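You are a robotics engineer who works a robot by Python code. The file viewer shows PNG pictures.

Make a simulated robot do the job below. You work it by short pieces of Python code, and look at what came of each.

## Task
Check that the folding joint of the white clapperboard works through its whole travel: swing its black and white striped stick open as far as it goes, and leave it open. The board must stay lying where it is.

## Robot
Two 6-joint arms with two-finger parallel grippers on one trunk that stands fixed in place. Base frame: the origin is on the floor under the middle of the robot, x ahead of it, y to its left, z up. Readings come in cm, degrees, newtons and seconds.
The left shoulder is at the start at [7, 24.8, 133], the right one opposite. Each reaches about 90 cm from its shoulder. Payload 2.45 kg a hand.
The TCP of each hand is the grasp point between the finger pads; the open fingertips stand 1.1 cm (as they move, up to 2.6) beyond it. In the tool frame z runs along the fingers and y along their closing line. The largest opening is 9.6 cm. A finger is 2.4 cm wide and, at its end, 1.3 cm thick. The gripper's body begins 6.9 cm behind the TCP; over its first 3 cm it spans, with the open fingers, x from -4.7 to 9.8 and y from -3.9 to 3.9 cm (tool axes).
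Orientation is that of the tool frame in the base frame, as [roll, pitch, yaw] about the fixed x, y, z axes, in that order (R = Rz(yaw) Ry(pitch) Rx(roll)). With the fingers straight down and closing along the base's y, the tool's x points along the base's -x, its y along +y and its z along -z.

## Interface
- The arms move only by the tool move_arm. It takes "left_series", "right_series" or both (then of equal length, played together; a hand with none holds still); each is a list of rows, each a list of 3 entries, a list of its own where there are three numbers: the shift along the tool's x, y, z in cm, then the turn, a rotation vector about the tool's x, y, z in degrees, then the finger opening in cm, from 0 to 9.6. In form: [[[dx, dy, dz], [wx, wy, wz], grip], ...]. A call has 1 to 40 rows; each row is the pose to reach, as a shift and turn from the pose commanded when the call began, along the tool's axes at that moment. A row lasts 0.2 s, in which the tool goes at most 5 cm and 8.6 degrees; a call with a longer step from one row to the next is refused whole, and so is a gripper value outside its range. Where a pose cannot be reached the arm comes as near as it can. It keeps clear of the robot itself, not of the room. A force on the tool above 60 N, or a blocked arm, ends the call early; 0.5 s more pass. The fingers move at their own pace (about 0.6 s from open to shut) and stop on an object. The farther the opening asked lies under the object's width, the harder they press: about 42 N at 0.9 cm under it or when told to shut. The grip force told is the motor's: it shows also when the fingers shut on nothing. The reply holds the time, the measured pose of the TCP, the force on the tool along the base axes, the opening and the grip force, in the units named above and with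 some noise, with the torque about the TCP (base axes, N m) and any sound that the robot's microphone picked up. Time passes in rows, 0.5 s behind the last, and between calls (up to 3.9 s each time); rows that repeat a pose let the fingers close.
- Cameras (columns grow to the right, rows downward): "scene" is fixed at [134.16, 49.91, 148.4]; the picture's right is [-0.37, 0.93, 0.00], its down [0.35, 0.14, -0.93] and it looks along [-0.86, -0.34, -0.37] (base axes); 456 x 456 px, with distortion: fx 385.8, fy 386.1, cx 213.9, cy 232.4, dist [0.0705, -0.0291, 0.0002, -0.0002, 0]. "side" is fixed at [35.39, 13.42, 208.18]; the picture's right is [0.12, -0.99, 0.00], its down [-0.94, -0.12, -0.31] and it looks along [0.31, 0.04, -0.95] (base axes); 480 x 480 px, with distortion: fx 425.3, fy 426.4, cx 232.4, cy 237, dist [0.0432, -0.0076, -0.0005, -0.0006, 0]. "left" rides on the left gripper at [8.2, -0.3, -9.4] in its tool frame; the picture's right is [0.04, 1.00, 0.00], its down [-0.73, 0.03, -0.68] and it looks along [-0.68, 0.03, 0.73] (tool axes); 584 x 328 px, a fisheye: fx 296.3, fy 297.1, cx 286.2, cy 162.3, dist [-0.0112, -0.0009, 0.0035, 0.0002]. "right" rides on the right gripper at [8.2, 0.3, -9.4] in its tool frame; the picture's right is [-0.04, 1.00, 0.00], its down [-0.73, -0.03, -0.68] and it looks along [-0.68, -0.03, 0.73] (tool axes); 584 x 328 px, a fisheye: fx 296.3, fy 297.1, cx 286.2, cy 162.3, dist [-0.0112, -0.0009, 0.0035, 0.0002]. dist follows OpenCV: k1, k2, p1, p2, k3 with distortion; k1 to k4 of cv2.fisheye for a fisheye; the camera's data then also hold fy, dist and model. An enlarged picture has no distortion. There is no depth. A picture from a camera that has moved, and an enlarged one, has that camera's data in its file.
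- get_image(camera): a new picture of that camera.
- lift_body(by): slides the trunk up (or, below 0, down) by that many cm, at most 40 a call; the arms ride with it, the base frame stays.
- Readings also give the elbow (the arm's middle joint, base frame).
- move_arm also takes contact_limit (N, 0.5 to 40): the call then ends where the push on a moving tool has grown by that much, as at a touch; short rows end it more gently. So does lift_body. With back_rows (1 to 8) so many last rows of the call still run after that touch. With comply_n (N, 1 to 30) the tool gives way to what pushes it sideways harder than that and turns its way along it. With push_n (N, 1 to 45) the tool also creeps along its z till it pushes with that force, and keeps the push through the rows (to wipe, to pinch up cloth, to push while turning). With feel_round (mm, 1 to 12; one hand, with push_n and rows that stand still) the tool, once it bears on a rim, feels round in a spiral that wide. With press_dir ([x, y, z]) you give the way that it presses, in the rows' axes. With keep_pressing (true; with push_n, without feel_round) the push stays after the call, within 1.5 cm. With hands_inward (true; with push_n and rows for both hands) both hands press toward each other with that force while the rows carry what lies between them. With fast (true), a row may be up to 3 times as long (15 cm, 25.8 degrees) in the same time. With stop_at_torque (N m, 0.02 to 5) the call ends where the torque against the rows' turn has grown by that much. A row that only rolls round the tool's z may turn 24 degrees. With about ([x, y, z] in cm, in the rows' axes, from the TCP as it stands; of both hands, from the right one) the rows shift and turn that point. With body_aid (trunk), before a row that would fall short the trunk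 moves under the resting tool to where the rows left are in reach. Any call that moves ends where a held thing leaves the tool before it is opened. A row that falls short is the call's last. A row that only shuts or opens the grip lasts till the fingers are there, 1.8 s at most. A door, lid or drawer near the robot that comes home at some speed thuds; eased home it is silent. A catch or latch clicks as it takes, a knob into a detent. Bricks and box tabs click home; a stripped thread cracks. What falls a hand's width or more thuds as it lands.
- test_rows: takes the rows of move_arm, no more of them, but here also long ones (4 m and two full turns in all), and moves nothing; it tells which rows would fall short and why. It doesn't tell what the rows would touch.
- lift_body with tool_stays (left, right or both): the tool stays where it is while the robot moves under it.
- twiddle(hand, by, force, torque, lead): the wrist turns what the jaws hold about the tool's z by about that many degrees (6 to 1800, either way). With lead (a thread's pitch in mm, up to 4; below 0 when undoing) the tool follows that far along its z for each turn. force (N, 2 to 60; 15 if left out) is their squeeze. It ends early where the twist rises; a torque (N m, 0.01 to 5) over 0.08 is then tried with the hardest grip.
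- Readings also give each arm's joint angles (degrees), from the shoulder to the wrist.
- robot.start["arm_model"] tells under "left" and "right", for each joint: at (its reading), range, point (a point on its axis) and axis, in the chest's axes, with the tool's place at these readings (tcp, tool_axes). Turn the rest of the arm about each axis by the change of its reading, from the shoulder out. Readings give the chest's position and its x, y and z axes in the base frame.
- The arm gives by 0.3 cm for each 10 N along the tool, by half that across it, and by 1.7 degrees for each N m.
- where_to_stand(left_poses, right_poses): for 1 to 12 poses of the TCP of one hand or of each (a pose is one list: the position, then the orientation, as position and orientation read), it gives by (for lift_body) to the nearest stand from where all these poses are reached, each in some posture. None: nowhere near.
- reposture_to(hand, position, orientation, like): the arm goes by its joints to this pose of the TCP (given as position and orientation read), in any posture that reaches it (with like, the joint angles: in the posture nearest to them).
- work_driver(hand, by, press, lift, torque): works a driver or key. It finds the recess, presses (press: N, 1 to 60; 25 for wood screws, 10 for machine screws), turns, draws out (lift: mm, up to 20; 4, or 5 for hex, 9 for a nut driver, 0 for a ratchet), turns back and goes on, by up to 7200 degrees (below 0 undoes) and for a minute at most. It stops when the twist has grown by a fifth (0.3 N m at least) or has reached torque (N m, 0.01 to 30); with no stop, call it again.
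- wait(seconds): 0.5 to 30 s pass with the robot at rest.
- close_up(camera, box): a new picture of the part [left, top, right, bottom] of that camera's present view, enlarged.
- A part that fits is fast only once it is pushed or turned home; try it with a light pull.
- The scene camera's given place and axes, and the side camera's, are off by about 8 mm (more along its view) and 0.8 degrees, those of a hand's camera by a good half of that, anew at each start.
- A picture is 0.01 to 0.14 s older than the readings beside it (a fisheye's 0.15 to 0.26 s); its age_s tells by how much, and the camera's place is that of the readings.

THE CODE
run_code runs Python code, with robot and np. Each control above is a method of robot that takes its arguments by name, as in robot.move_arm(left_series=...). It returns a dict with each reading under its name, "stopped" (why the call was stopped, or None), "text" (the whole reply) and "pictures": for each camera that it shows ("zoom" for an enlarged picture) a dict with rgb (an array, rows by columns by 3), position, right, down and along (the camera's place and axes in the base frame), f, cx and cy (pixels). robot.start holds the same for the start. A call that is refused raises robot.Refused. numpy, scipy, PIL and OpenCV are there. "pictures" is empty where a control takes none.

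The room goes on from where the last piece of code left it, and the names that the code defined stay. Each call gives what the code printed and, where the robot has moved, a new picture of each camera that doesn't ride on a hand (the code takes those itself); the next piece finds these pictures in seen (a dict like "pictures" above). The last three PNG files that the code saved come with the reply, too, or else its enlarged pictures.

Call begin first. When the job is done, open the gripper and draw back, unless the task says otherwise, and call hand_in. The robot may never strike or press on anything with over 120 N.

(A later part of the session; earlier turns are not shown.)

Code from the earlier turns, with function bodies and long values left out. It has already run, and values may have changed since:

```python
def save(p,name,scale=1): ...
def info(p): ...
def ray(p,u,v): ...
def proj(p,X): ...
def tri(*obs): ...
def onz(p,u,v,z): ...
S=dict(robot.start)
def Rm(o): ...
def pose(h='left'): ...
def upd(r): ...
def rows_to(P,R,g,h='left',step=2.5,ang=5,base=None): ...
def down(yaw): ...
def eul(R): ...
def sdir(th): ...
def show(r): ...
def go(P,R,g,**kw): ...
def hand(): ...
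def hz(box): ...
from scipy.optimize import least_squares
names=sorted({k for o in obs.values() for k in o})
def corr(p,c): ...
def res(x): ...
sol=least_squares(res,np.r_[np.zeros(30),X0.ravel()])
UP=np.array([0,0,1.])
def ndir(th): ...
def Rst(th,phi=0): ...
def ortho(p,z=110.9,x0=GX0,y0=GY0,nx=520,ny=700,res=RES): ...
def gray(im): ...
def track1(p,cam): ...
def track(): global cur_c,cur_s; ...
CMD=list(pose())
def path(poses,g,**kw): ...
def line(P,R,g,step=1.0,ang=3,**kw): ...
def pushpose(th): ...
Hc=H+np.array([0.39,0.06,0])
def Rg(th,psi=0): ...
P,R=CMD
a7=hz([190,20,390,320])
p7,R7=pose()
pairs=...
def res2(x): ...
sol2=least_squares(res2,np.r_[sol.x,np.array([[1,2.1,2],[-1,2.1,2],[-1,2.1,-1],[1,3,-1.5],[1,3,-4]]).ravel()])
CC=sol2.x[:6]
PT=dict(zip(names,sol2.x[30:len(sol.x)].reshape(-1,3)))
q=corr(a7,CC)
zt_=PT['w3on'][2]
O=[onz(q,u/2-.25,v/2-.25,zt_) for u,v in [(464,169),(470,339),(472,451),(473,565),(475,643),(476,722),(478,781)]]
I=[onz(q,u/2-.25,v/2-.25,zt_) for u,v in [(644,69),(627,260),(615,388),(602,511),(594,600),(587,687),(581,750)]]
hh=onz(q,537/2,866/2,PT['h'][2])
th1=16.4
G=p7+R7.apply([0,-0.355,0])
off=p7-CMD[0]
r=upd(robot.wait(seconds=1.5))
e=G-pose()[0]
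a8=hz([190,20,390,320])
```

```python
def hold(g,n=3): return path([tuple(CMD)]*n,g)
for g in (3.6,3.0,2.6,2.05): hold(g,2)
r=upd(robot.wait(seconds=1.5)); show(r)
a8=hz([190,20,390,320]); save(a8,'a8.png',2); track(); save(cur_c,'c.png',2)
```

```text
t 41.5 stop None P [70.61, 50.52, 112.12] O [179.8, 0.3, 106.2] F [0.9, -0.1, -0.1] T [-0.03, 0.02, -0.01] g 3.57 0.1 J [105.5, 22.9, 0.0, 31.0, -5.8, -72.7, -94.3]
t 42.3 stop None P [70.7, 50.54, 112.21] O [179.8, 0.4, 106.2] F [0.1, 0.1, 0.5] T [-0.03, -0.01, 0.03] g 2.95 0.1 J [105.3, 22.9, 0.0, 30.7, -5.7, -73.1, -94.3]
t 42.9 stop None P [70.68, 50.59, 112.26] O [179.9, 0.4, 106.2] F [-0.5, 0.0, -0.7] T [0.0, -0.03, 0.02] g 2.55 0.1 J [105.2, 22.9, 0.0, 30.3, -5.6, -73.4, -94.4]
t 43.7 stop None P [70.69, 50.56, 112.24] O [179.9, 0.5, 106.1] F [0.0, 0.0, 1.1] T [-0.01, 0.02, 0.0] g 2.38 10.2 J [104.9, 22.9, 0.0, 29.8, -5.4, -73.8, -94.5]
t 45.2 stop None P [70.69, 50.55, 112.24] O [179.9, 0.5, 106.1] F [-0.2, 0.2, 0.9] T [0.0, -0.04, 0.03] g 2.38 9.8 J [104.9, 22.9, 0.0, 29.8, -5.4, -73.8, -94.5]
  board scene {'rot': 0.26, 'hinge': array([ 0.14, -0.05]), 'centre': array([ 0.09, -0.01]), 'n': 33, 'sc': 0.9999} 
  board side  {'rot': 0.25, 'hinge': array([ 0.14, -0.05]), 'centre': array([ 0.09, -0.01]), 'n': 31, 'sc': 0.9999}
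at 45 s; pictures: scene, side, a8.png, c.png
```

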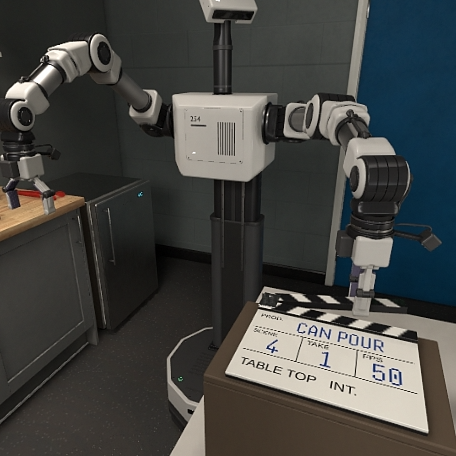

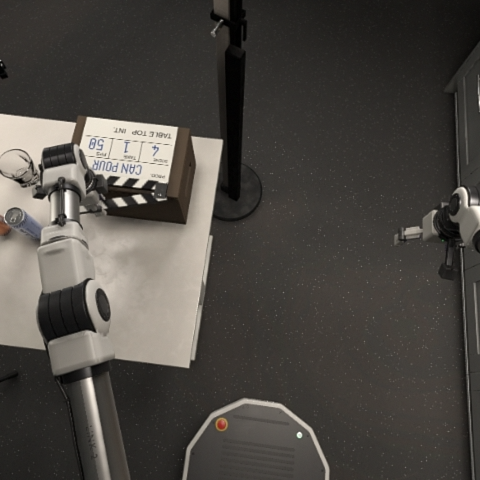

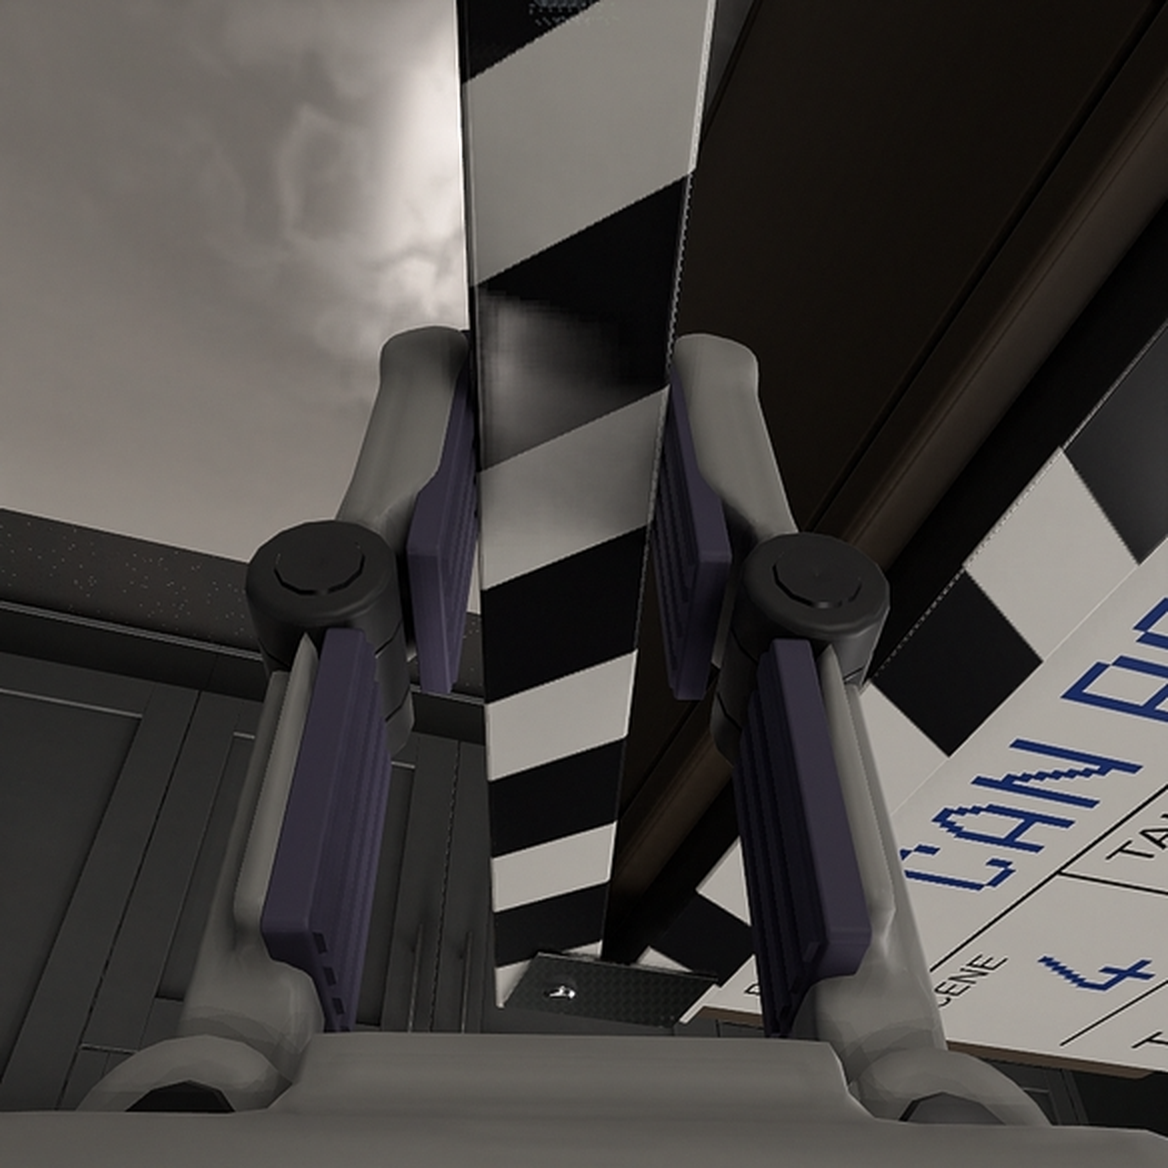

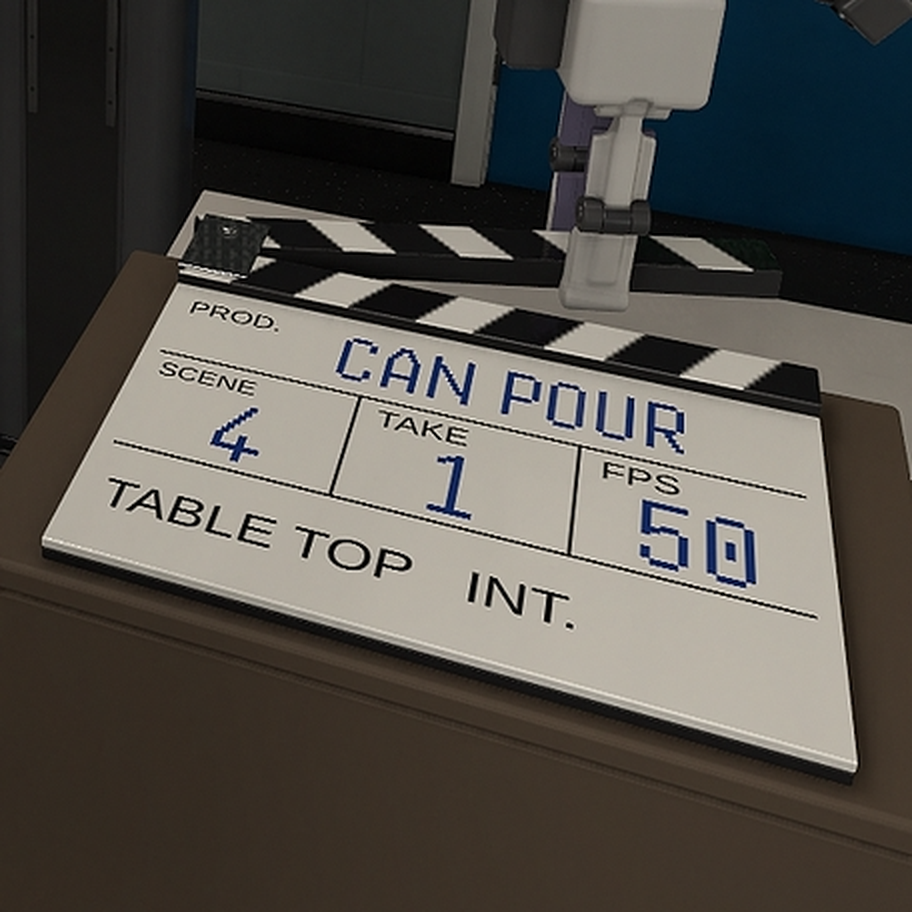

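```python
GR=2.05
pm,Rm_=pose()
Hm=np.array([75.25,36.28,pm[2]]); hT=Rm_.inv().apply(Hm-pm); print(hT)
Hcmd=CMD[0]+CMD[1].apply(hT); Hcmd[2]+=0.1
TH=16.4
def swpose(th,Hh): R=Rg(th); return Hh-R.apply(hT),R
LOG=[]
def swing(to,dH=(0,0,0),per=1.0,**kw):
    global TH,Hcmd
    n=max(1,int(np.ceil(abs(to-TH)/per))); H1=Hcmd+np.array(dH,float)
    r=path([swpose(TH+(to-TH)*i/n,Hcmd+(H1-Hcmd)*i/n) for i in range(1,n+1)],GR,**kw)
    TH=to; Hcmd=H1
    if r['stopped']:
        TH=(S['left_orientation'][2]-90)%360; Hcmd=CMD[0]+CMD[1].apply(hT)
    r=upd(robot.wait(seconds=1.5))
    p,R=pose(); hm=p+R.apply(hT); F=np.array(r['left_force']); T=np.array(r['left_ft_torque'])+np.cross((p-hm)/100,F)
    th=(r['left_orientation'][2]-90)%360
    print('  th %.1f'%th,'hinge meas',hm.round(2),'z',p[2],'F',F,'T_hinge',T.round(3),'g',r['left_grip_width'],r['left_grip_force'])
    a,b=track(); LOG.append((th,a,b,F,T)); return a,b
a,b=swing(21,contact_limit=6)
if abs(a['rot'])<1.5: a,b=swing(28,contact_limit=6)
save(cur_c,'c.png',2)
```

```text
[-14.97430315   0.42364412   0.13141836]
t 47.2 stop None P [69.75, 50.26, 112.25] O [-179.9, 0.2, 110.9] F [-0.4, 0.0, -0.4] T [0.06, -0.03, -0.03] g 2.38 11.1 J [109.5, 23.3, 0.0, 39.1, -7.9, -68.8, -88.4]
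  th 21.0 hinge meas [ 75.53  36.43 112.17] z 112.25 F [-1.  -0.1  0.5] T_hinge [0.069 0.018 0.074] g 2.38 11.0
  board scene {'rot': 0.43, 'hinge': array([0.38, 0.1 ]), 'centre': array([0.3 , 0.18]), 'n': 32, 'sc': 1.0001} 
  board side  {'rot': 0.31, 'hinge': array([0.34, 0.12]), 'centre': array([0.28, 0.17]), 'n': 31, 'sc': 1.0}
t 50.7 stop None P [67.93, 49.41, 112.36] O [179.8, 0.3, 117.8] F [-0.7, -0.9, -0.7] T [0.06, -0.01, -0.1] g 2.38 10.8 J [114.8, 24.0, 0.0, 49.9, -10.8, -63.0, -79.3]
  th 27.8 hinge meas [ 75.29  36.36 112.31] z 112.36 F [-0.4 -0.1 -0.8] T_hinge [-0.044 -0.039 -0.   ] g 2.38 11.0
  board scene {'rot': 0.3, 'hinge': array([0.39, 0.2 ]), 'centre': array([0.34, 0.27]), 'n': 32, 'sc': 1.0005} 
  board side  {'rot': 0.17, 'hinge': array([0.36, 0.23]), 'centre': array([0.32, 0.26]), 'n': 32, 'sc': 0.9999}
at 52 s; pictures: scene, side, c.png
```

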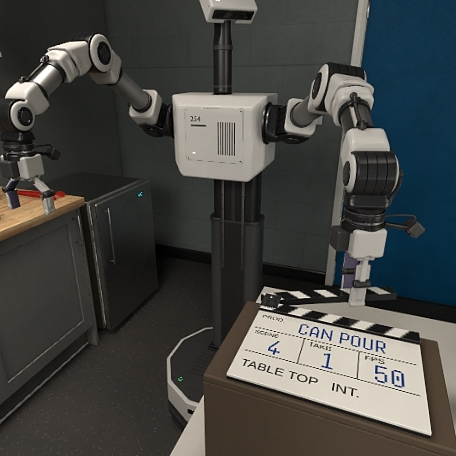

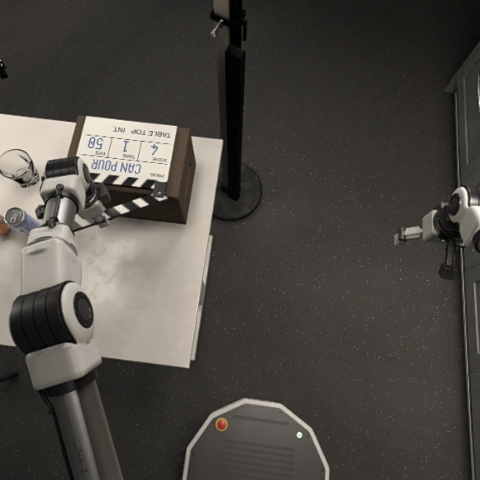

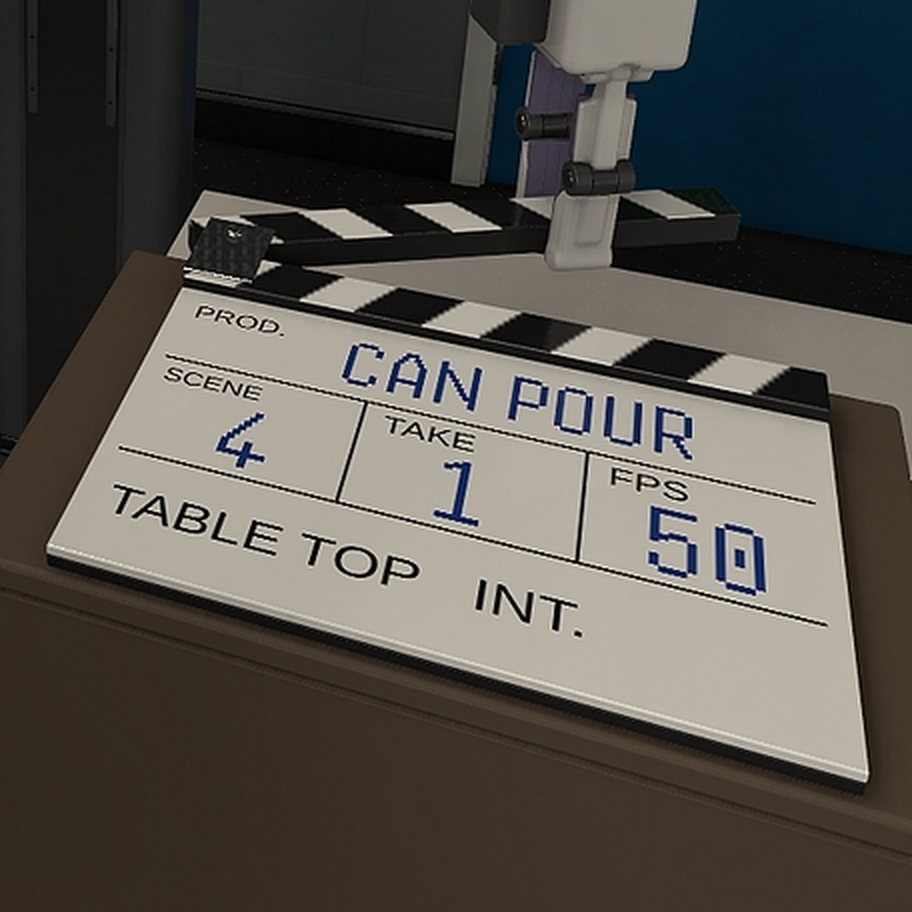

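```python
def run(to,step=4):
    while TH<to-0.1:
        a,b=LOG[-1][1:3]; r0=a['rot']
        e=a['hinge'] if b is None else (a['hinge']+b['hinge'])/2
        a,b=swing(min(TH+step,to),dH=np.r_[np.clip(-0.5*e,-0.25,0.25),0],contact_limit=6)
        if a is None or a['rot']-r0>1.0 or abs(a['rot'])>2.0 or S['stopped']: print('HALT'); break
run(60)
save(cur_c,'c.png',2)
```

```text
t 53.9 stop None P [66.83, 48.62, 112.11] O [179.9, 0.1, 121.7] F [-0.1, -0.4, 0.0] T [0.06, 0.02, -0.08] g 2.38 10.9 J [117.5, 24.3, 0.0, 55.5, -12.4, -60.0, -73.9]
  th 31.7 hinge meas [ 75.06  36.1  112.01] z 112.11 F [ 0.  -1.2 -0.1] T_hinge [-0.031 -0.028  0.059] g 2.38 12.1
  board scene {'rot': 0.26, 'hinge': array([0.29, 0.17]), 'centre': array([0.24, 0.22]), 'n': 31, 'sc': 1.0001} 
  board side  {'rot': 0.19, 'hinge': array([0.26, 0.18]), 'centre': array([0.22, 0.21]), 'n': 32, 'sc': 1.0001}
t 56.6 stop None P [65.84, 47.87, 112.26] O [179.8, 0.4, 126.0] F [0.7, 0.3, -0.3] T [0.04, -0.03, 0.08] g 2.38 11.3 J [120.0, 24.5, 0.0, 60.8, -14.0, -57.2, -68.0]
  th 36.0 hinge meas [ 74.99  36.   112.25] z 112.28 F [0.3 0.5 0.3] T_hinge [ 0.075 -0.052 -0.001] g 2.38 10.4
  board scene {'rot': 0.18, 'hinge': array([0.23, 0.22]), 'centre': array([0.2 , 0.25]), 'n': 33, 'sc': 1.0002} 
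  board side  {'rot': 0.05, 'hinge': array([0.19, 0.23]), 'centre': array([0.18, 0.25]), 'n': 32, 'sc': 1.0001}
t 59.3 stop None P [64.91, 47.13, 112.27] O [179.9, 0.3, 130.1] F [0.0, 0.8, -0.5] T [0.04, -0.02, -0.03] g 2.38 10.9 J [121.9, 24.5, 0.0, 64.9, -15.1, -55.1, -62.3]
  th 40.1 hinge meas [ 74.9   35.96 112.22] z 112.27 F [ 0.3 -0.1  0.1] T_hinge [ 0.041 -0.04  -0.014] g 2.38 10.4
  board scene {'rot': 0.24, 'hinge': array([0.21, 0.18]), 'centre': array([0.17, 0.23]), 'n': 31, 'sc': 1.0004} 
  board side  {'rot': 0.12, 'hinge': array([0.17, 0.2 ]), 'centre': array([0.15, 0.22]), 'n': 32, 'sc': 1.0001}
t 62.0 stop None P [64.12, 46.33, 112.21] O [179.8, 0.4, 134.2] F [0.7, 0.6, 1.0] T [0.03, -0.05, 0.08] g 2.38 10.0 J [123.7, 24.4, 0.0, 68.7, -16.4, -53.1, -56.7]
  th 44.2 hinge meas [ 74.86  35.9  112.18] z 112.21 F [ 0.7 -0.1  0.1] T_hinge [ 0.07  -0.039 -0.002] g 2.38 10.1
  board scene {'rot': 0.17, 'hinge': array([0.18, 0.21]), 'centre': array([0.15, 0.24]), 'n': 32, 'sc': 1.0003} 
  board side  {'rot': 0.05, 'hinge': array([0.14, 0.22]), 'centre': array([0.13, 0.23]), 'n': 32, 'sc': 1.0002}
t 64.7 stop None P [63.38, 45.29, 112.36] O [179.9, 0.3, 137.9] F [0.3, 0.0, 0.0] T [0.06, -0.01, -0.08] g 2.38 10.6 J [125.1, 24.2, 0.0, 72.0, -17.2, -51.5, -51.4]
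  th 47.9 hinge meas [ 74.79  35.57 112.28] z 112.36 F [-0.2  0.5 -0.9] T_hinge [-0.058 -0.123 -0.078] g 2.38 10.0
  board scene {'rot': 3.0, 'hinge': array([0.07, 0.1 ]), 'centre': array([-0.49,  0.66]), 'n': 29, 'sc': 1.001} 
  board side  {'rot': 2.83, 'hinge': array([0.04, 0.07]), 'centre': array([-0.5 ,  0.59]), 'n': 31, 'sc': 1.0001}
HALT
at 66 s; pictures: scene, side, c.png
```

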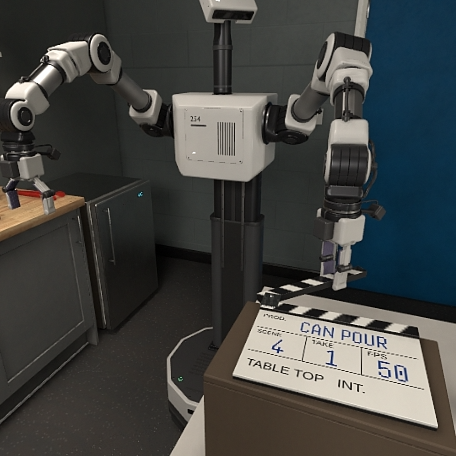

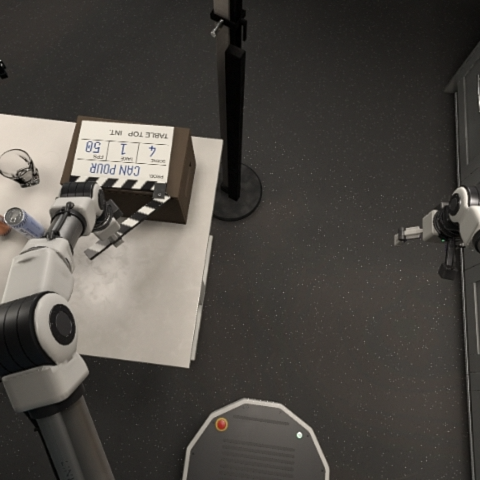

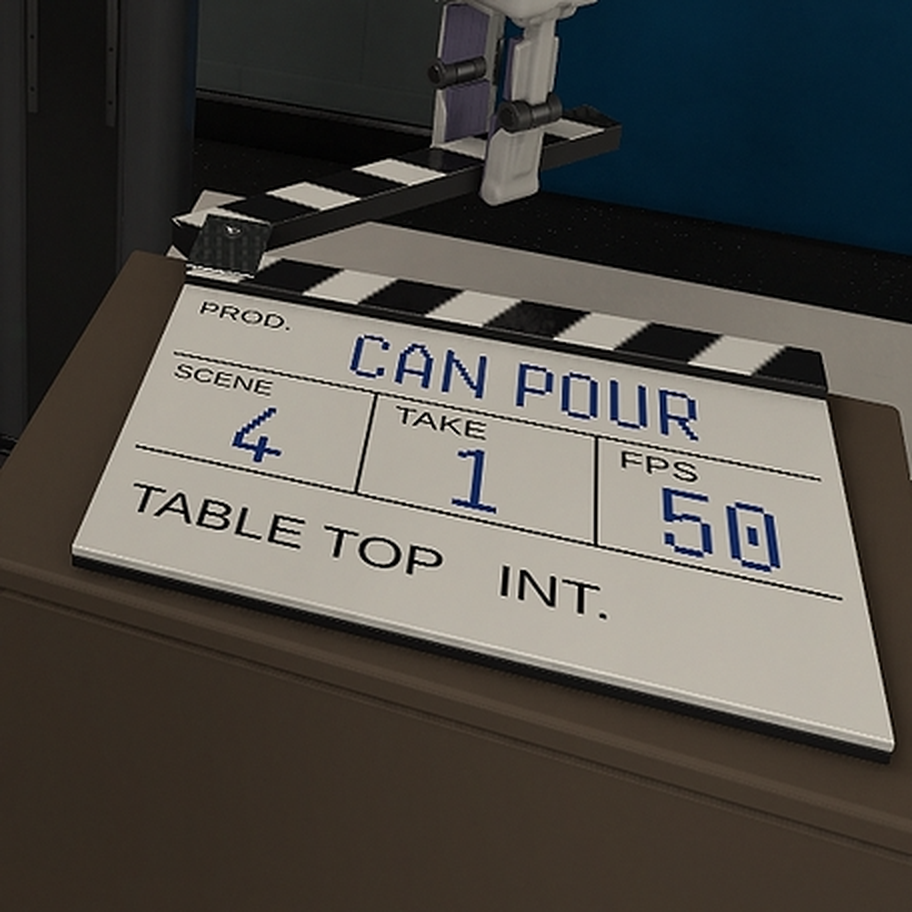

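```python
a9=hz([190,20,390,320]); save(a9,'a9.png',2)
a,b=swing(44,dH=(0,0,-0.1),contact_limit=6)
a,b=swing(40,contact_limit=6)
save(cur_c,'c.png',2); save(cur_s,'s.png',2)
```

```text
t 67.8 stop None P [64.07, 46.18, 112.37] O [-179.7, 0.3, 134.2] F [0.4, -0.8, 1.4] T [0.01, 0.0, 0.01] g 2.38 11.0 J [123.6, 24.4, 0.0, 68.6, -16.0, -53.4, -57.0]
  th 44.2 hinge meas [ 74.81  35.74 112.31] z 112.37 F [-1.  -0.5  1.2] T_hinge [0.116 0.108 0.148] g 2.38 10.9
  board scene {'rot': 2.8, 'hinge': array([0.01, 0.1 ]), 'centre': array([-0.53,  0.61]), 'n': 31, 'sc': 0.9992} 
  board side  {'rot': 2.77, 'hinge': array([-0.02,  0.03]), 'centre': array([-0.55,  0.54]), 'n': 31, 'sc': 1.0001}
t 70.6 stop None P [64.94, 47.12, 112.25] O [-180.0, 0.2, 130.0] F [0.5, -1.3, 0.2] T [0.02, -0.08, -0.04] g 2.38 11.2 J [122.0, 24.4, 0.0, 65.2, -15.1, -55.0, -62.4]
  th 40.0 hinge meas [ 74.86  35.91 112.16] z 112.24 F [ 0.2 -0.4  0.9] T_hinge [ 0.111  0.05  -0.023] g 2.38 11.0
  board scene {'rot': 2.74, 'hinge': array([-0.02,  0.01]), 'centre': array([-0.55,  0.51]), 'n': 30, 'sc': 0.9996} 
  board side  {'rot': 2.69, 'hinge': array([-0.05, -0.05]), 'centre': array([-0.56,  0.45]), 'n': 32, 'sc': 1.0007}
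at 72 s; pictures: scene, side, a9.png, c.png, s.png
```

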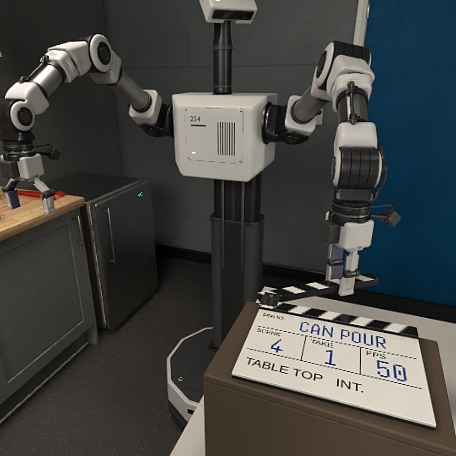

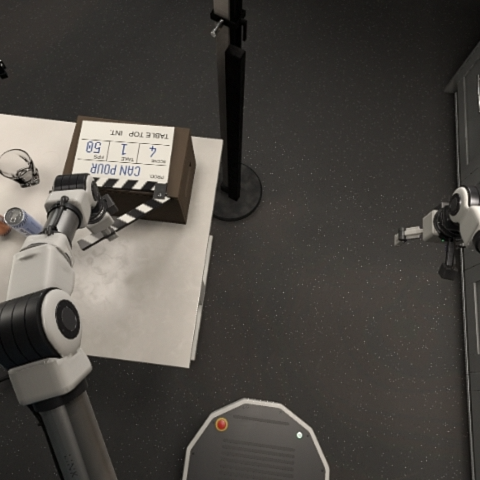

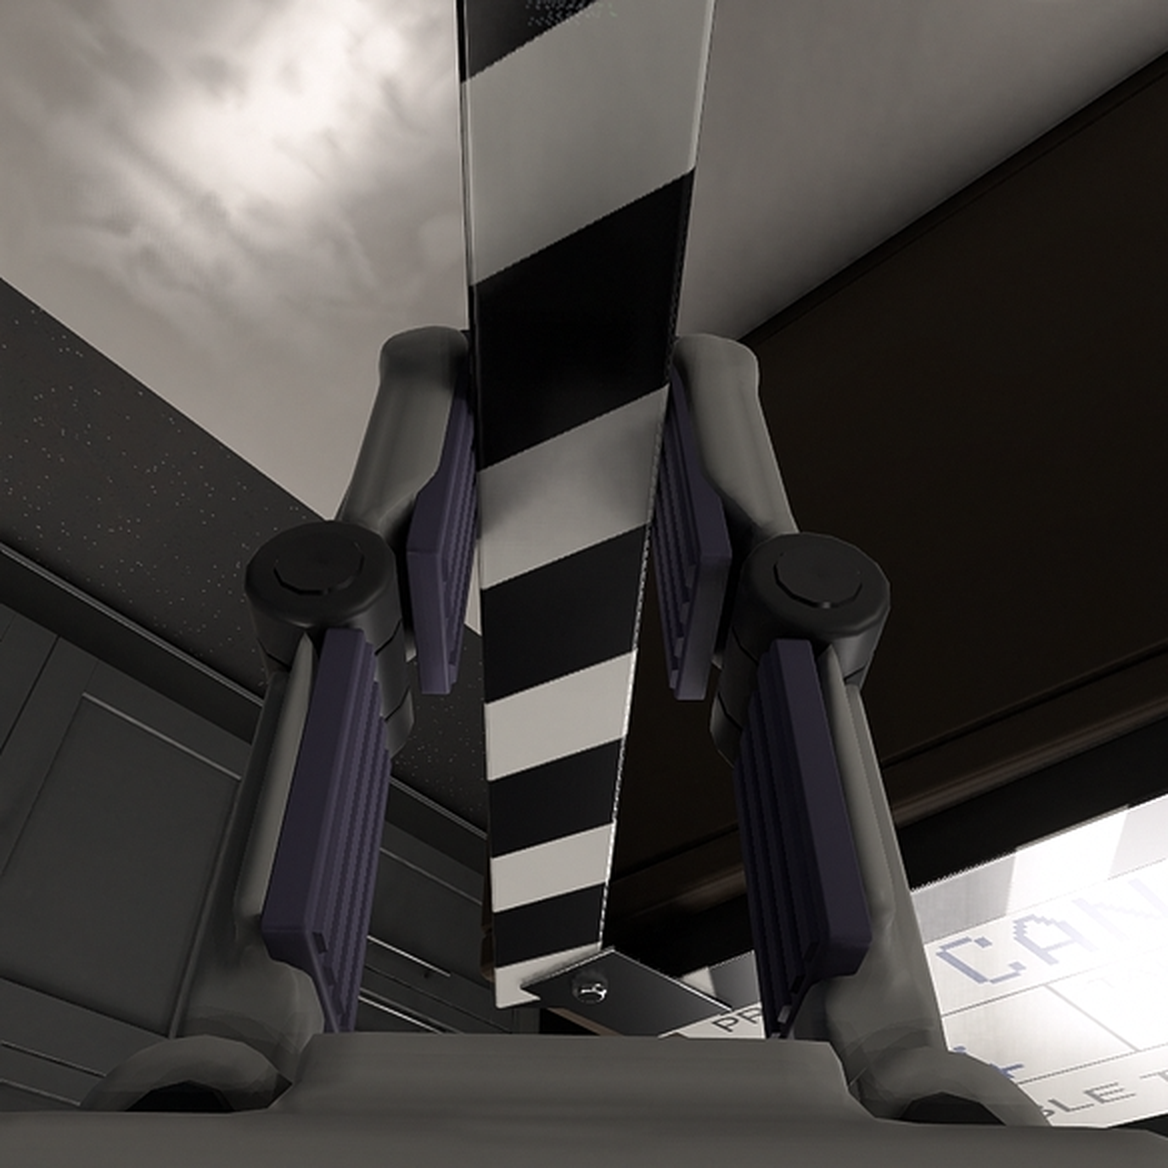

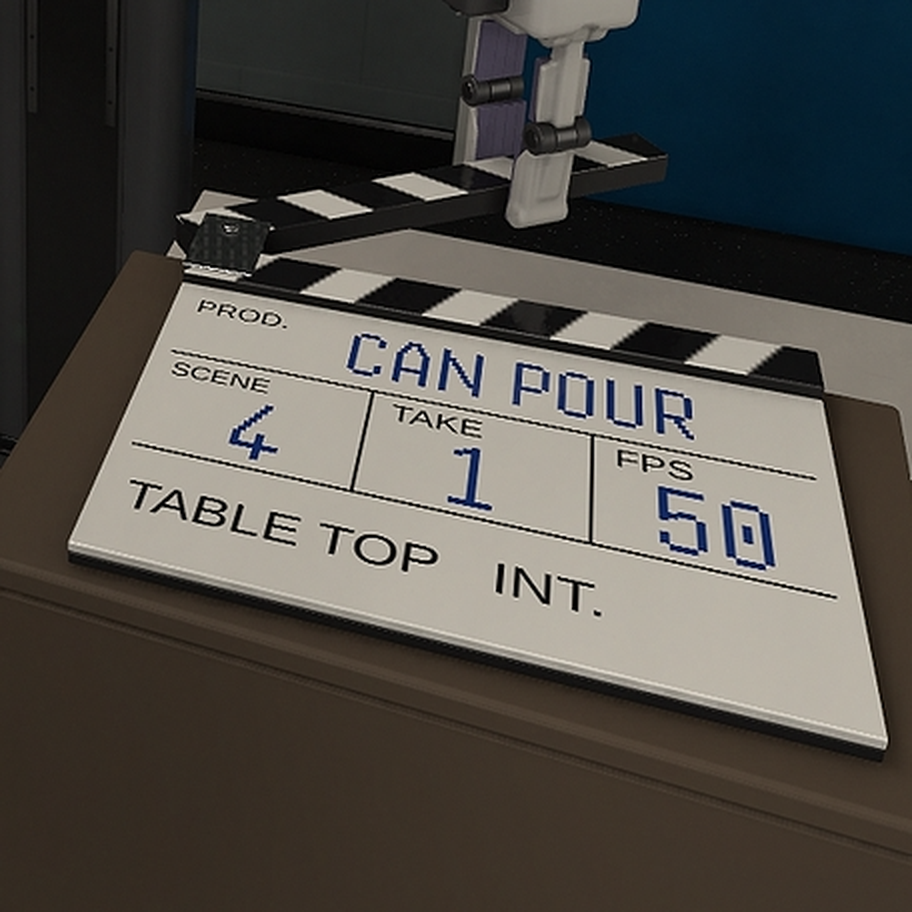

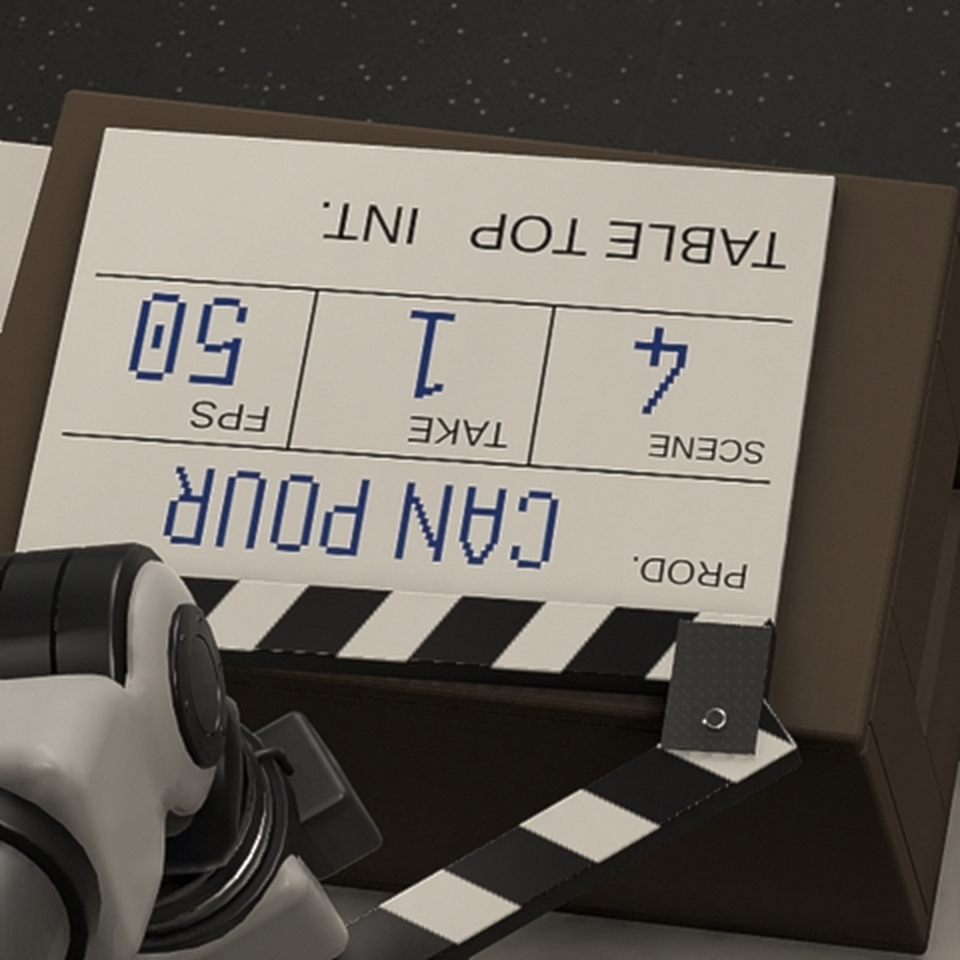

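```python
hT=np.array([-16.35,1.15,0.0]); Hcmd=CMD[0]+CMD[1].apply(hT); print(Hcmd)
u=np.array([0.6,0.8,0]); 
def wig(to,cyc=2,amp=0.4,n=32):
    global TH
    ps=[swpose(TH+(to-TH)*i/n,Hcmd+amp*np.sin(2*np.pi*cyc*i/n)*u) for i in range(1,n+1)]
    r=path(ps,GR,contact_limit=6); TH=to
    upd(robot.wait(seconds=0.5)); a,b=track(); LOG.append((TH,a,b,None,None))
wig(32)
```

```text
[ 76.33473167  35.25897372 112.03      ]
t 78.9 stop None P [66.56, 48.51, 112.17] O [-179.8, 0.5, 121.8] F [-0.2, -1.0, 0.3] T [-0.07, 0.08, -0.14] g 2.38 11.3 J [117.9, 24.4, 0.0, 56.7, -12.3, -59.5, -73.8]
  board scene {'rot': 1.93, 'hinge': array([-0.08, -0.06]), 'centre': array([-0.45,  0.29]), 'n': 31, 'sc': 0.9993} 
  board side  {'rot': 1.89, 'hinge': array([-0.11, -0.11]), 'centre': array([-0.46,  0.24]), 'n': 32, 'sc': 1.0004}
at 79 s; pictures: scene, side, 167_zoom.png, 168_zoom.png
```

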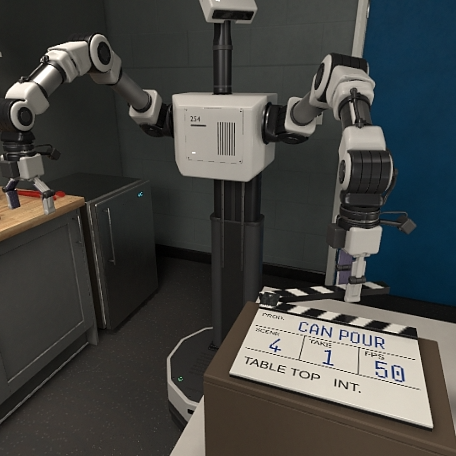

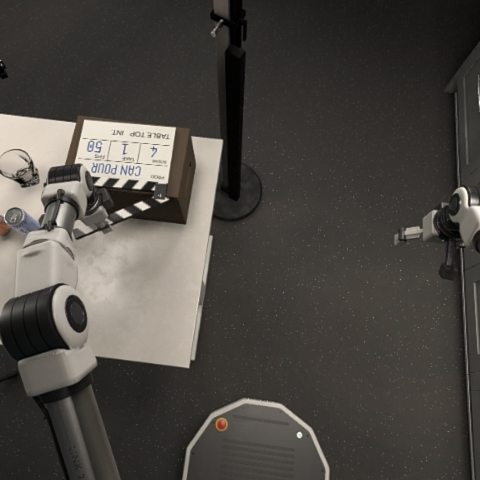

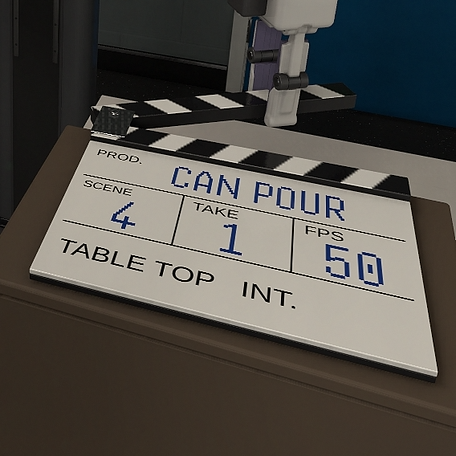

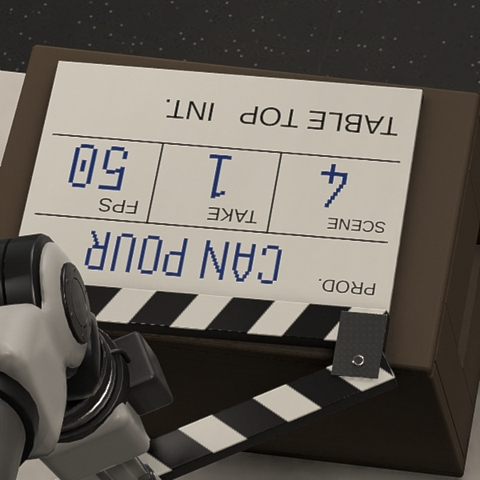

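```python
for to in (27.5,23.5,20):
    if LOG[-1][1]['rot']<0.1: break
    wig(to,cyc=2,amp=0.45)
```

```text
t 86.6 stop None P [67.76, 49.13, 112.17] O [179.9, 0.4, 117.2] F [-0.6, -0.6, 0.1] T [0.02, -0.02, -0.1] g 2.38 10.3 J [115.3, 24.2, 0.0, 51.2, -10.9, -62.2, -79.8]
  board scene {'rot': 2.09, 'hinge': array([-0.02,  0.06]), 'centre': array([-0.42,  0.44]), 'n': 31, 'sc': 0.9998} 
  board side  {'rot': 1.95, 'hinge': array([-0.06,  0.03]), 'centre': array([-0.43,  0.39]), 'n': 31, 'sc': 1.0}
t 93.9 stop None P [68.73, 49.77, 112.33] O [180.0, 0.2, 113.7] F [-0.8, 1.1, 0.1] T [-0.05, -0.05, -0.05] g 2.38 10.8 J [112.3, 23.7, 0.0, 45.0, -9.3, -65.6, -84.6]
  board scene {'rot': 1.47, 'hinge': array([0.16, 0.07]), 'centre': array([-0.12,  0.34]), 'n': 31, 'sc': 1.0002} 
  board side  {'rot': 1.33, 'hinge': array([0.13, 0.06]), 'centre': array([-0.13,  0.31]), 'n': 31, 'sc': 1.0}
t 101.1 stop None P [69.48, 50.14, 112.24] O [-179.9, 0.2, 110.2] F [0.4, -0.9, 0.4] T [0.06, -0.03, -0.09] g 2.38 10.4 J [109.5, 23.3, 0.0, 39.2, -7.9, -68.7, -89.1]
  board scene {'rot': 1.21, 'hinge': array([0.17, 0.11]), 'centre': array([-0.06,  0.33]), 'n': 32, 'sc': 1.0} 
  board side  {'rot': 1.09, 'hinge': array([0.13, 0.1 ]), 'centre': array([-0.08,  0.3 ]), 'n': 31, 'sc': 1.0}
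at 102 s; pictures: scene, side, 177_zoom.png, 180_zoom.png, 181_zoom.png
```

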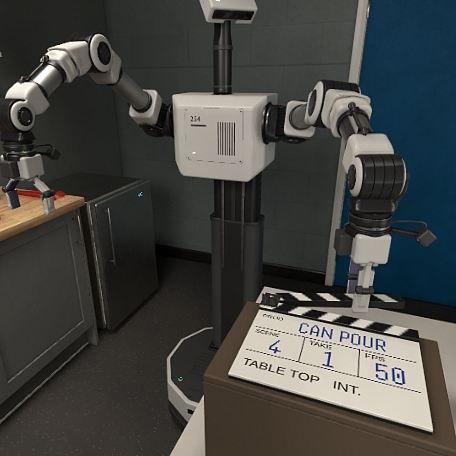

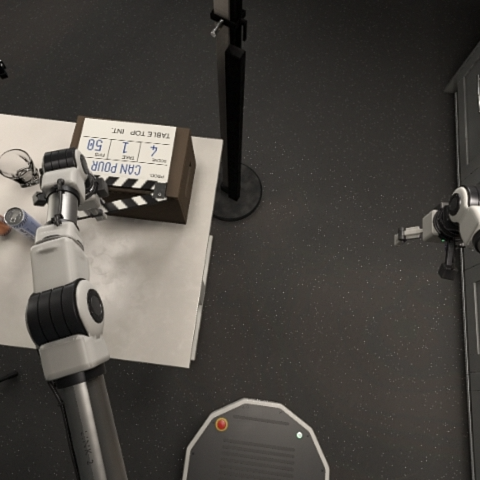

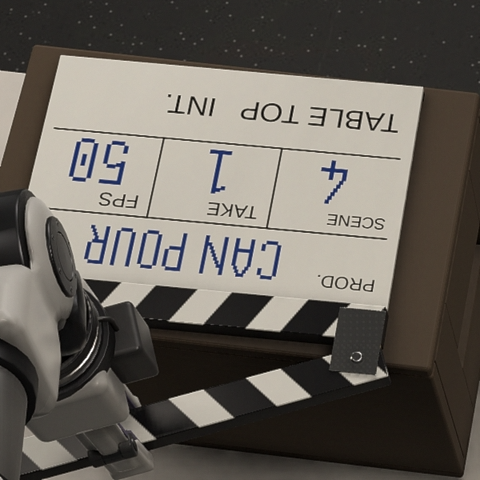

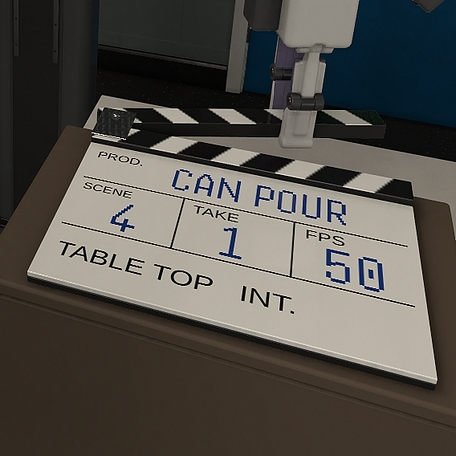

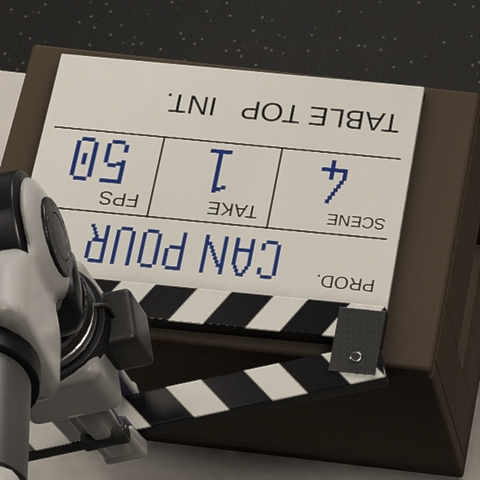

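```python
def rel(): 
    th,a,b=LOG[-1][:3]; ro=(a['rot']+b['rot'])/2 if b else a['rot']; print('  ==> joint angle %.2f, board rot %.2f'%(th-ro,ro)); return th-ro,ro
swing(32,dH=(0,-0.05,0),contact_limit=6); rel()
swing(43,contact_limit=6); j,r0=rel()
for k in range(7):
    swing(TH+0.8,per=0.4,contact_limit=6); j,ro=rel()
    if ro-r0>0.5: break
save(cur_c,'c.png',2)
```

```text
t 104.3 stop None P [66.58, 48.36, 112.21] O [179.8, 0.0, 121.9] F [0.3, -0.7, -0.3] T [0.02, -0.02, 0.09] g 2.38 10.4 J [118.3, 24.3, 0.0, 57.3, -13.1, -59.0, -73.1]
  th 31.9 hinge meas [ 76.22  35.12 112.24] z 112.21 F [0.3 0.1 0.2] T_hinge [ 0.087 -0.051  0.001] g 2.38 11.5
  board scene {'rot': 1.27, 'hinge': array([-0.03,  0.  ]), 'centre': array([-0.27,  0.24]), 'n': 31, 'sc': 1.0001} 
  board side  {'rot': 1.13, 'hinge': array([-0.07, -0.  ]), 'centre': array([-0.28,  0.21]), 'n': 32, 'sc': 1.0003}
  ==> joint angle 30.70, board rot 1.20
t 108.5 stop None P [64.21, 46.32, 112.24] O [179.8, 0.3, 132.7] F [0.4, 0.3, -0.6] T [0.1, -0.02, 0.07] g 2.38 10.6 J [123.6, 24.4, 0.0, 68.7, -16.3, -52.9, -58.1]
  th 42.6 hinge meas [ 76.12  35.06 112.33] z 112.24 F [-0.5  0.6  0. ] T_hinge [ 0.051 -0.03   0.045] g 2.38 10.6
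  board scene {'rot': 1.61, 'hinge': array([-0.08, -0.12]), 'centre': array([-0.39,  0.18]), 'n': 31, 'sc': 0.9999} 
  board side  {'rot': 1.48, 'hinge': array([-0.13, -0.13]), 'centre': array([-0.4 ,  0.15]), 'n': 32, 'sc': 1.0004}
  ==> joint angle 41.05, board rot 1.54
t 110.8 stop None P [64.13, 46.13, 112.18] O [179.9, 0.3, 133.8] F [0.2, 0.9, 0.4] T [0.02, -0.01, -0.02] g 2.38 9.8 J [123.9, 24.3, 0.0, 69.4, -16.4, -52.7, -56.7]
  th 43.8 hinge meas [ 76.28  35.13 112.28] z 112.19 F [ 0.2 -0.6  0.4] T_hinge [0.053 0.018 0.041] g 2.38 9.6
  board scene {'rot': 1.64, 'hinge': array([-0.05, -0.1 ]), 'centre': array([-0.36,  0.2 ]), 'n': 32, 'sc': 0.9999} 
  board side  {'rot': 1.51, 'hinge': array([-0.1 , -0.12]), 'centre': array([-0.38,  0.17]), 'n': 32, 'sc': 1.0005}
  ==> joint angle 42.23, board rot 1.57
t 113.1 stop None P [63.92, 45.87, 112.2] O [180.0, 0.3, 134.4] F [-0.5, 0.0, 0.5] T [0.03, 0.01, -0.02] g 2.38 9.8 J [124.1, 24.3, 0.0, 69.8, -16.5, -52.6, -55.8]
  th 44.4 hinge meas [ 76.19  35.   112.29] z 112.2 F [-1.2 -0.3 -0.4] T_hinge [-0.034 -0.058  0.107] g 2.38 9.9
  board scene {'rot': 1.65, 'hinge': array([-0.06, -0.1 ]), 'centre': array([-0.37,  0.21]), 'n': 32, 'sc': 1.0003} 
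  board side  {'rot': 1.51, 'hinge': array([-0.09, -0.11]), 'centre': array([-0.37,  0.17]), 'n': 32, 'sc': 1.0004}
  ==> joint angle 42.82, board rot 1.58
t 115.3 stop None P [63.81, 45.87, 112.21] O [180.0, 0.3, 135.4] F [0.2, 0.9, 0.2] T [0.01, 0.02, 0.02] g 2.38 10.9 J [124.3, 24.2, 0.0, 70.3, -16.6, -52.4, -54.9]
  th 45.4 hinge meas [ 76.25  35.2  112.32] z 112.21 F [0.5 0.7 0.7] T_hinge [ 0.075  0.087 -0.09 ] g 2.38 10.2
  board scene {'rot': 1.67, 'hinge': array([-0.04, -0.1 ]), 'centre': array([-0.35,  0.21]), 'n': 32, 'sc': 0.9998} 
  board side  {'rot': 1.54, 'hinge': array([-0.08, -0.12]), 'centre': array([-0.37,  0.17]), 'n': 32, 'sc': 1.0004}
  ==> joint angle 43.80, board rot 1.60
t 117.6 stop None P [63.66, 45.56, 112.2] O [-179.7, 0.3, 136.2] F [-0.5, -0.2, 0.2] T [0.07, -0.02, 0.04] g 2.38 9.9 J [124.7, 24.2, 0.0, 71.1, -16.7, -52.0, -53.7]
  th 46.1 hinge meas [ 76.24  35.06 112.25] z 112.2 F [ 1.1 -0.7  0.1] T_hinge [ 0.02  -0.018  0.032] g 2.38 10.0
  board scene {'rot': 1.6, 'hinge': array([-0.08, -0.1 ]), 'centre': array([-0.39,  0.2 ]), 'n': 31, 'sc': 0.9999} 
  board side  {'rot': 1.47, 'hinge': array([-0.12, -0.11]), 'centre': array([-0.4 ,  0.16]), 'n': 32, 'sc': 1.0005}
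  ==> joint angle 44.56, board rot 1.54
t 119.8 stop None P [63.46, 45.41, 112.22] O [-179.8, 0.4, 136.7] F [0.3, 0.8, 0.8] T [0.01, -0.01, 0.03] g 2.38 10.5 J [124.8, 24.2, 0.0, 71.5, -16.8, -51.9, -53.1]
  th 46.7 hinge meas [ 76.15  35.02 112.33] z 112.22 F [ 1.6 -0.2 -0.1] T_hinge [-0.001 -0.014 -0.081] g 2.38 10.0
  board scene {'rot': 1.76, 'hinge': array([-0.1 , -0.12]), 'centre': array([-0.44,  0.2 ]), 'n': 32, 'sc': 1.0} 
  board side  {'rot': 1.62, 'hinge': array([-0.14, -0.14]), 'centre': array([-0.45,  0.16]), 'n': 32, 'sc': 1.0004}
  ==> joint angle 45.01, board rot 1.69
t 122.0 stop None P [63.44, 45.15, 112.17] O [179.9, 0.6, 137.6] F [1.2, 0.0, 0.4] T [0.04, -0.09, -0.02] g 2.38 10.8 J [125.3, 24.2, 0.0, 72.6, -17.2, -50.9, -51.6]
  th 47.6 hinge meas [ 76.28  34.97 112.34] z 112.17 F [-0.3 -0.1  0.7] T_hinge [0.141 0.06  0.023] g 2.38 10.3
  board scene {'rot': 2.69, 'hinge': array([-0.1 , -0.12]), 'centre': array([-0.63,  0.37]), 'n': 31, 'sc': 0.9991} 
  board side  {'rot': 2.65, 'hinge': array([-0.14, -0.19]), 'centre': array([-0.64,  0.31]), 'n': 32, 'sc': 1.0007}
  ==> joint angle 44.93, board rot 2.67
at 124 s; pictures: scene, side, c.png
```

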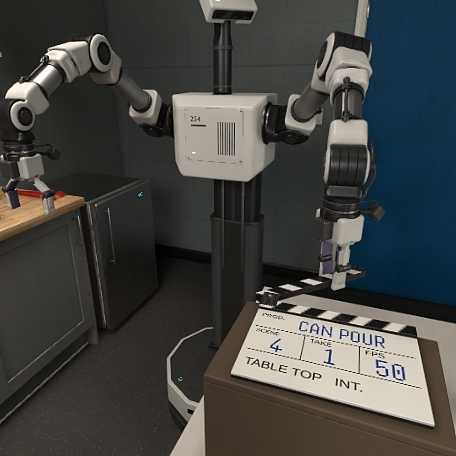

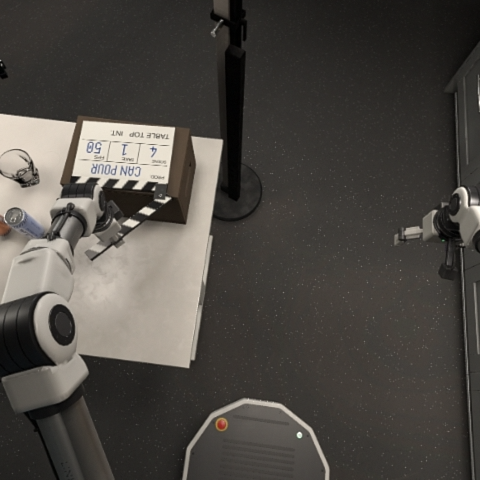

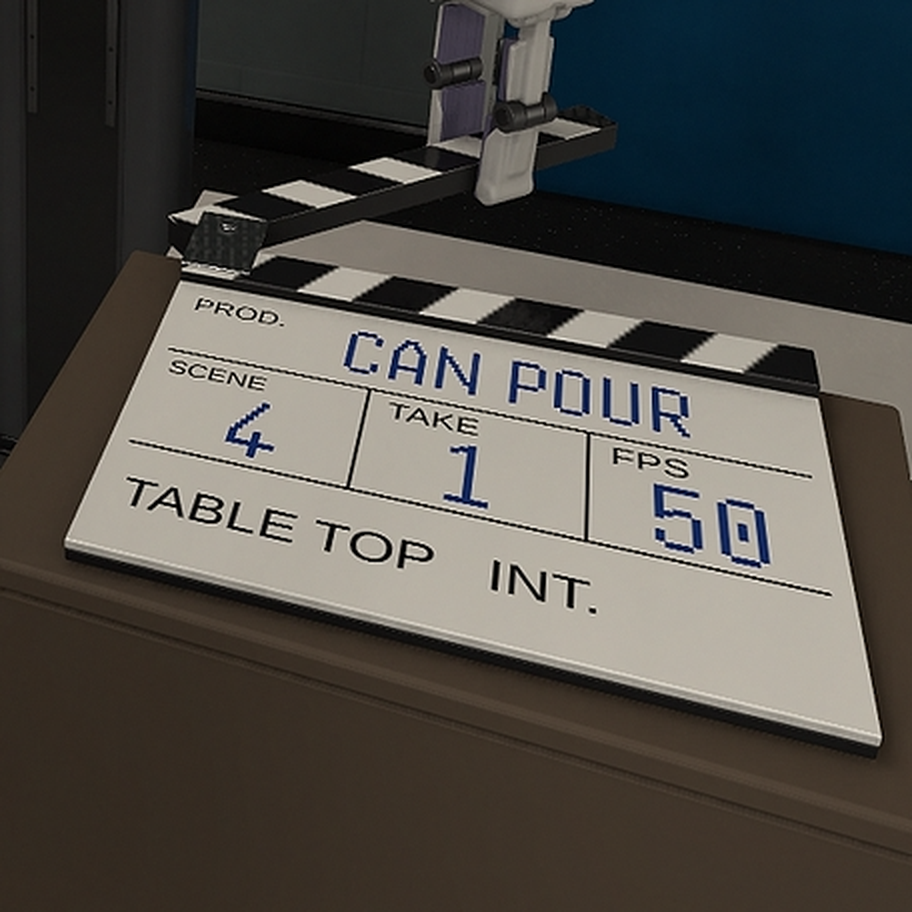

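```python
hold(2.9,2); hold(4.6,3)
P,R=CMD
line(P+[0,0,6],R,4.6,step=0.75)
track()
h10=hand(); save(h10,'h10.png',2); save(cur_c,'c.png',2)
```

```text
t 124.7 stop None P [63.24, 45.34, 112.25] O [-180.0, 0.6, 137.6] F [-0.4, 0.1, 0.3] T [0.0, 0.0, 0.02] g 2.86 0.1 J [125.1, 24.1, 0.0, 72.3, -16.9, -51.2, -51.8]
t 125.7 stop None P [63.22, 45.38, 112.22] O [-180.0, 0.6, 137.6] F [0.1, -0.2, -0.4] T [-0.02, -0.03, -0.01] g 4.6 0.1 J [125.1, 24.2, 0.0, 72.2, -16.9, -51.2, -51.9]
t 127.6 stop None P [63.37, 45.26, 118.23] O [-180.0, 0.6, 137.6] F [-0.7, 0.7, -0.3] T [-0.01, 0.01, 0.0] g 4.6 0.0 J [130.8, 24.0, 0.0, 71.3, -17.7, -57.8, -51.4]
  board scene {'rot': 2.68, 'hinge': array([-0.11, -0.12]), 'centre': array([-0.63,  0.37]), 'n': 31, 'sc': 0.9992} 
  board side  {'rot': 2.65, 'hinge': array([-0.14, -0.18]), 'centre': array([-0.64,  0.31]), 'n': 32, 'sc': 1.0006}
at 128 s; pictures: scene, side, h10.png, c.png
```

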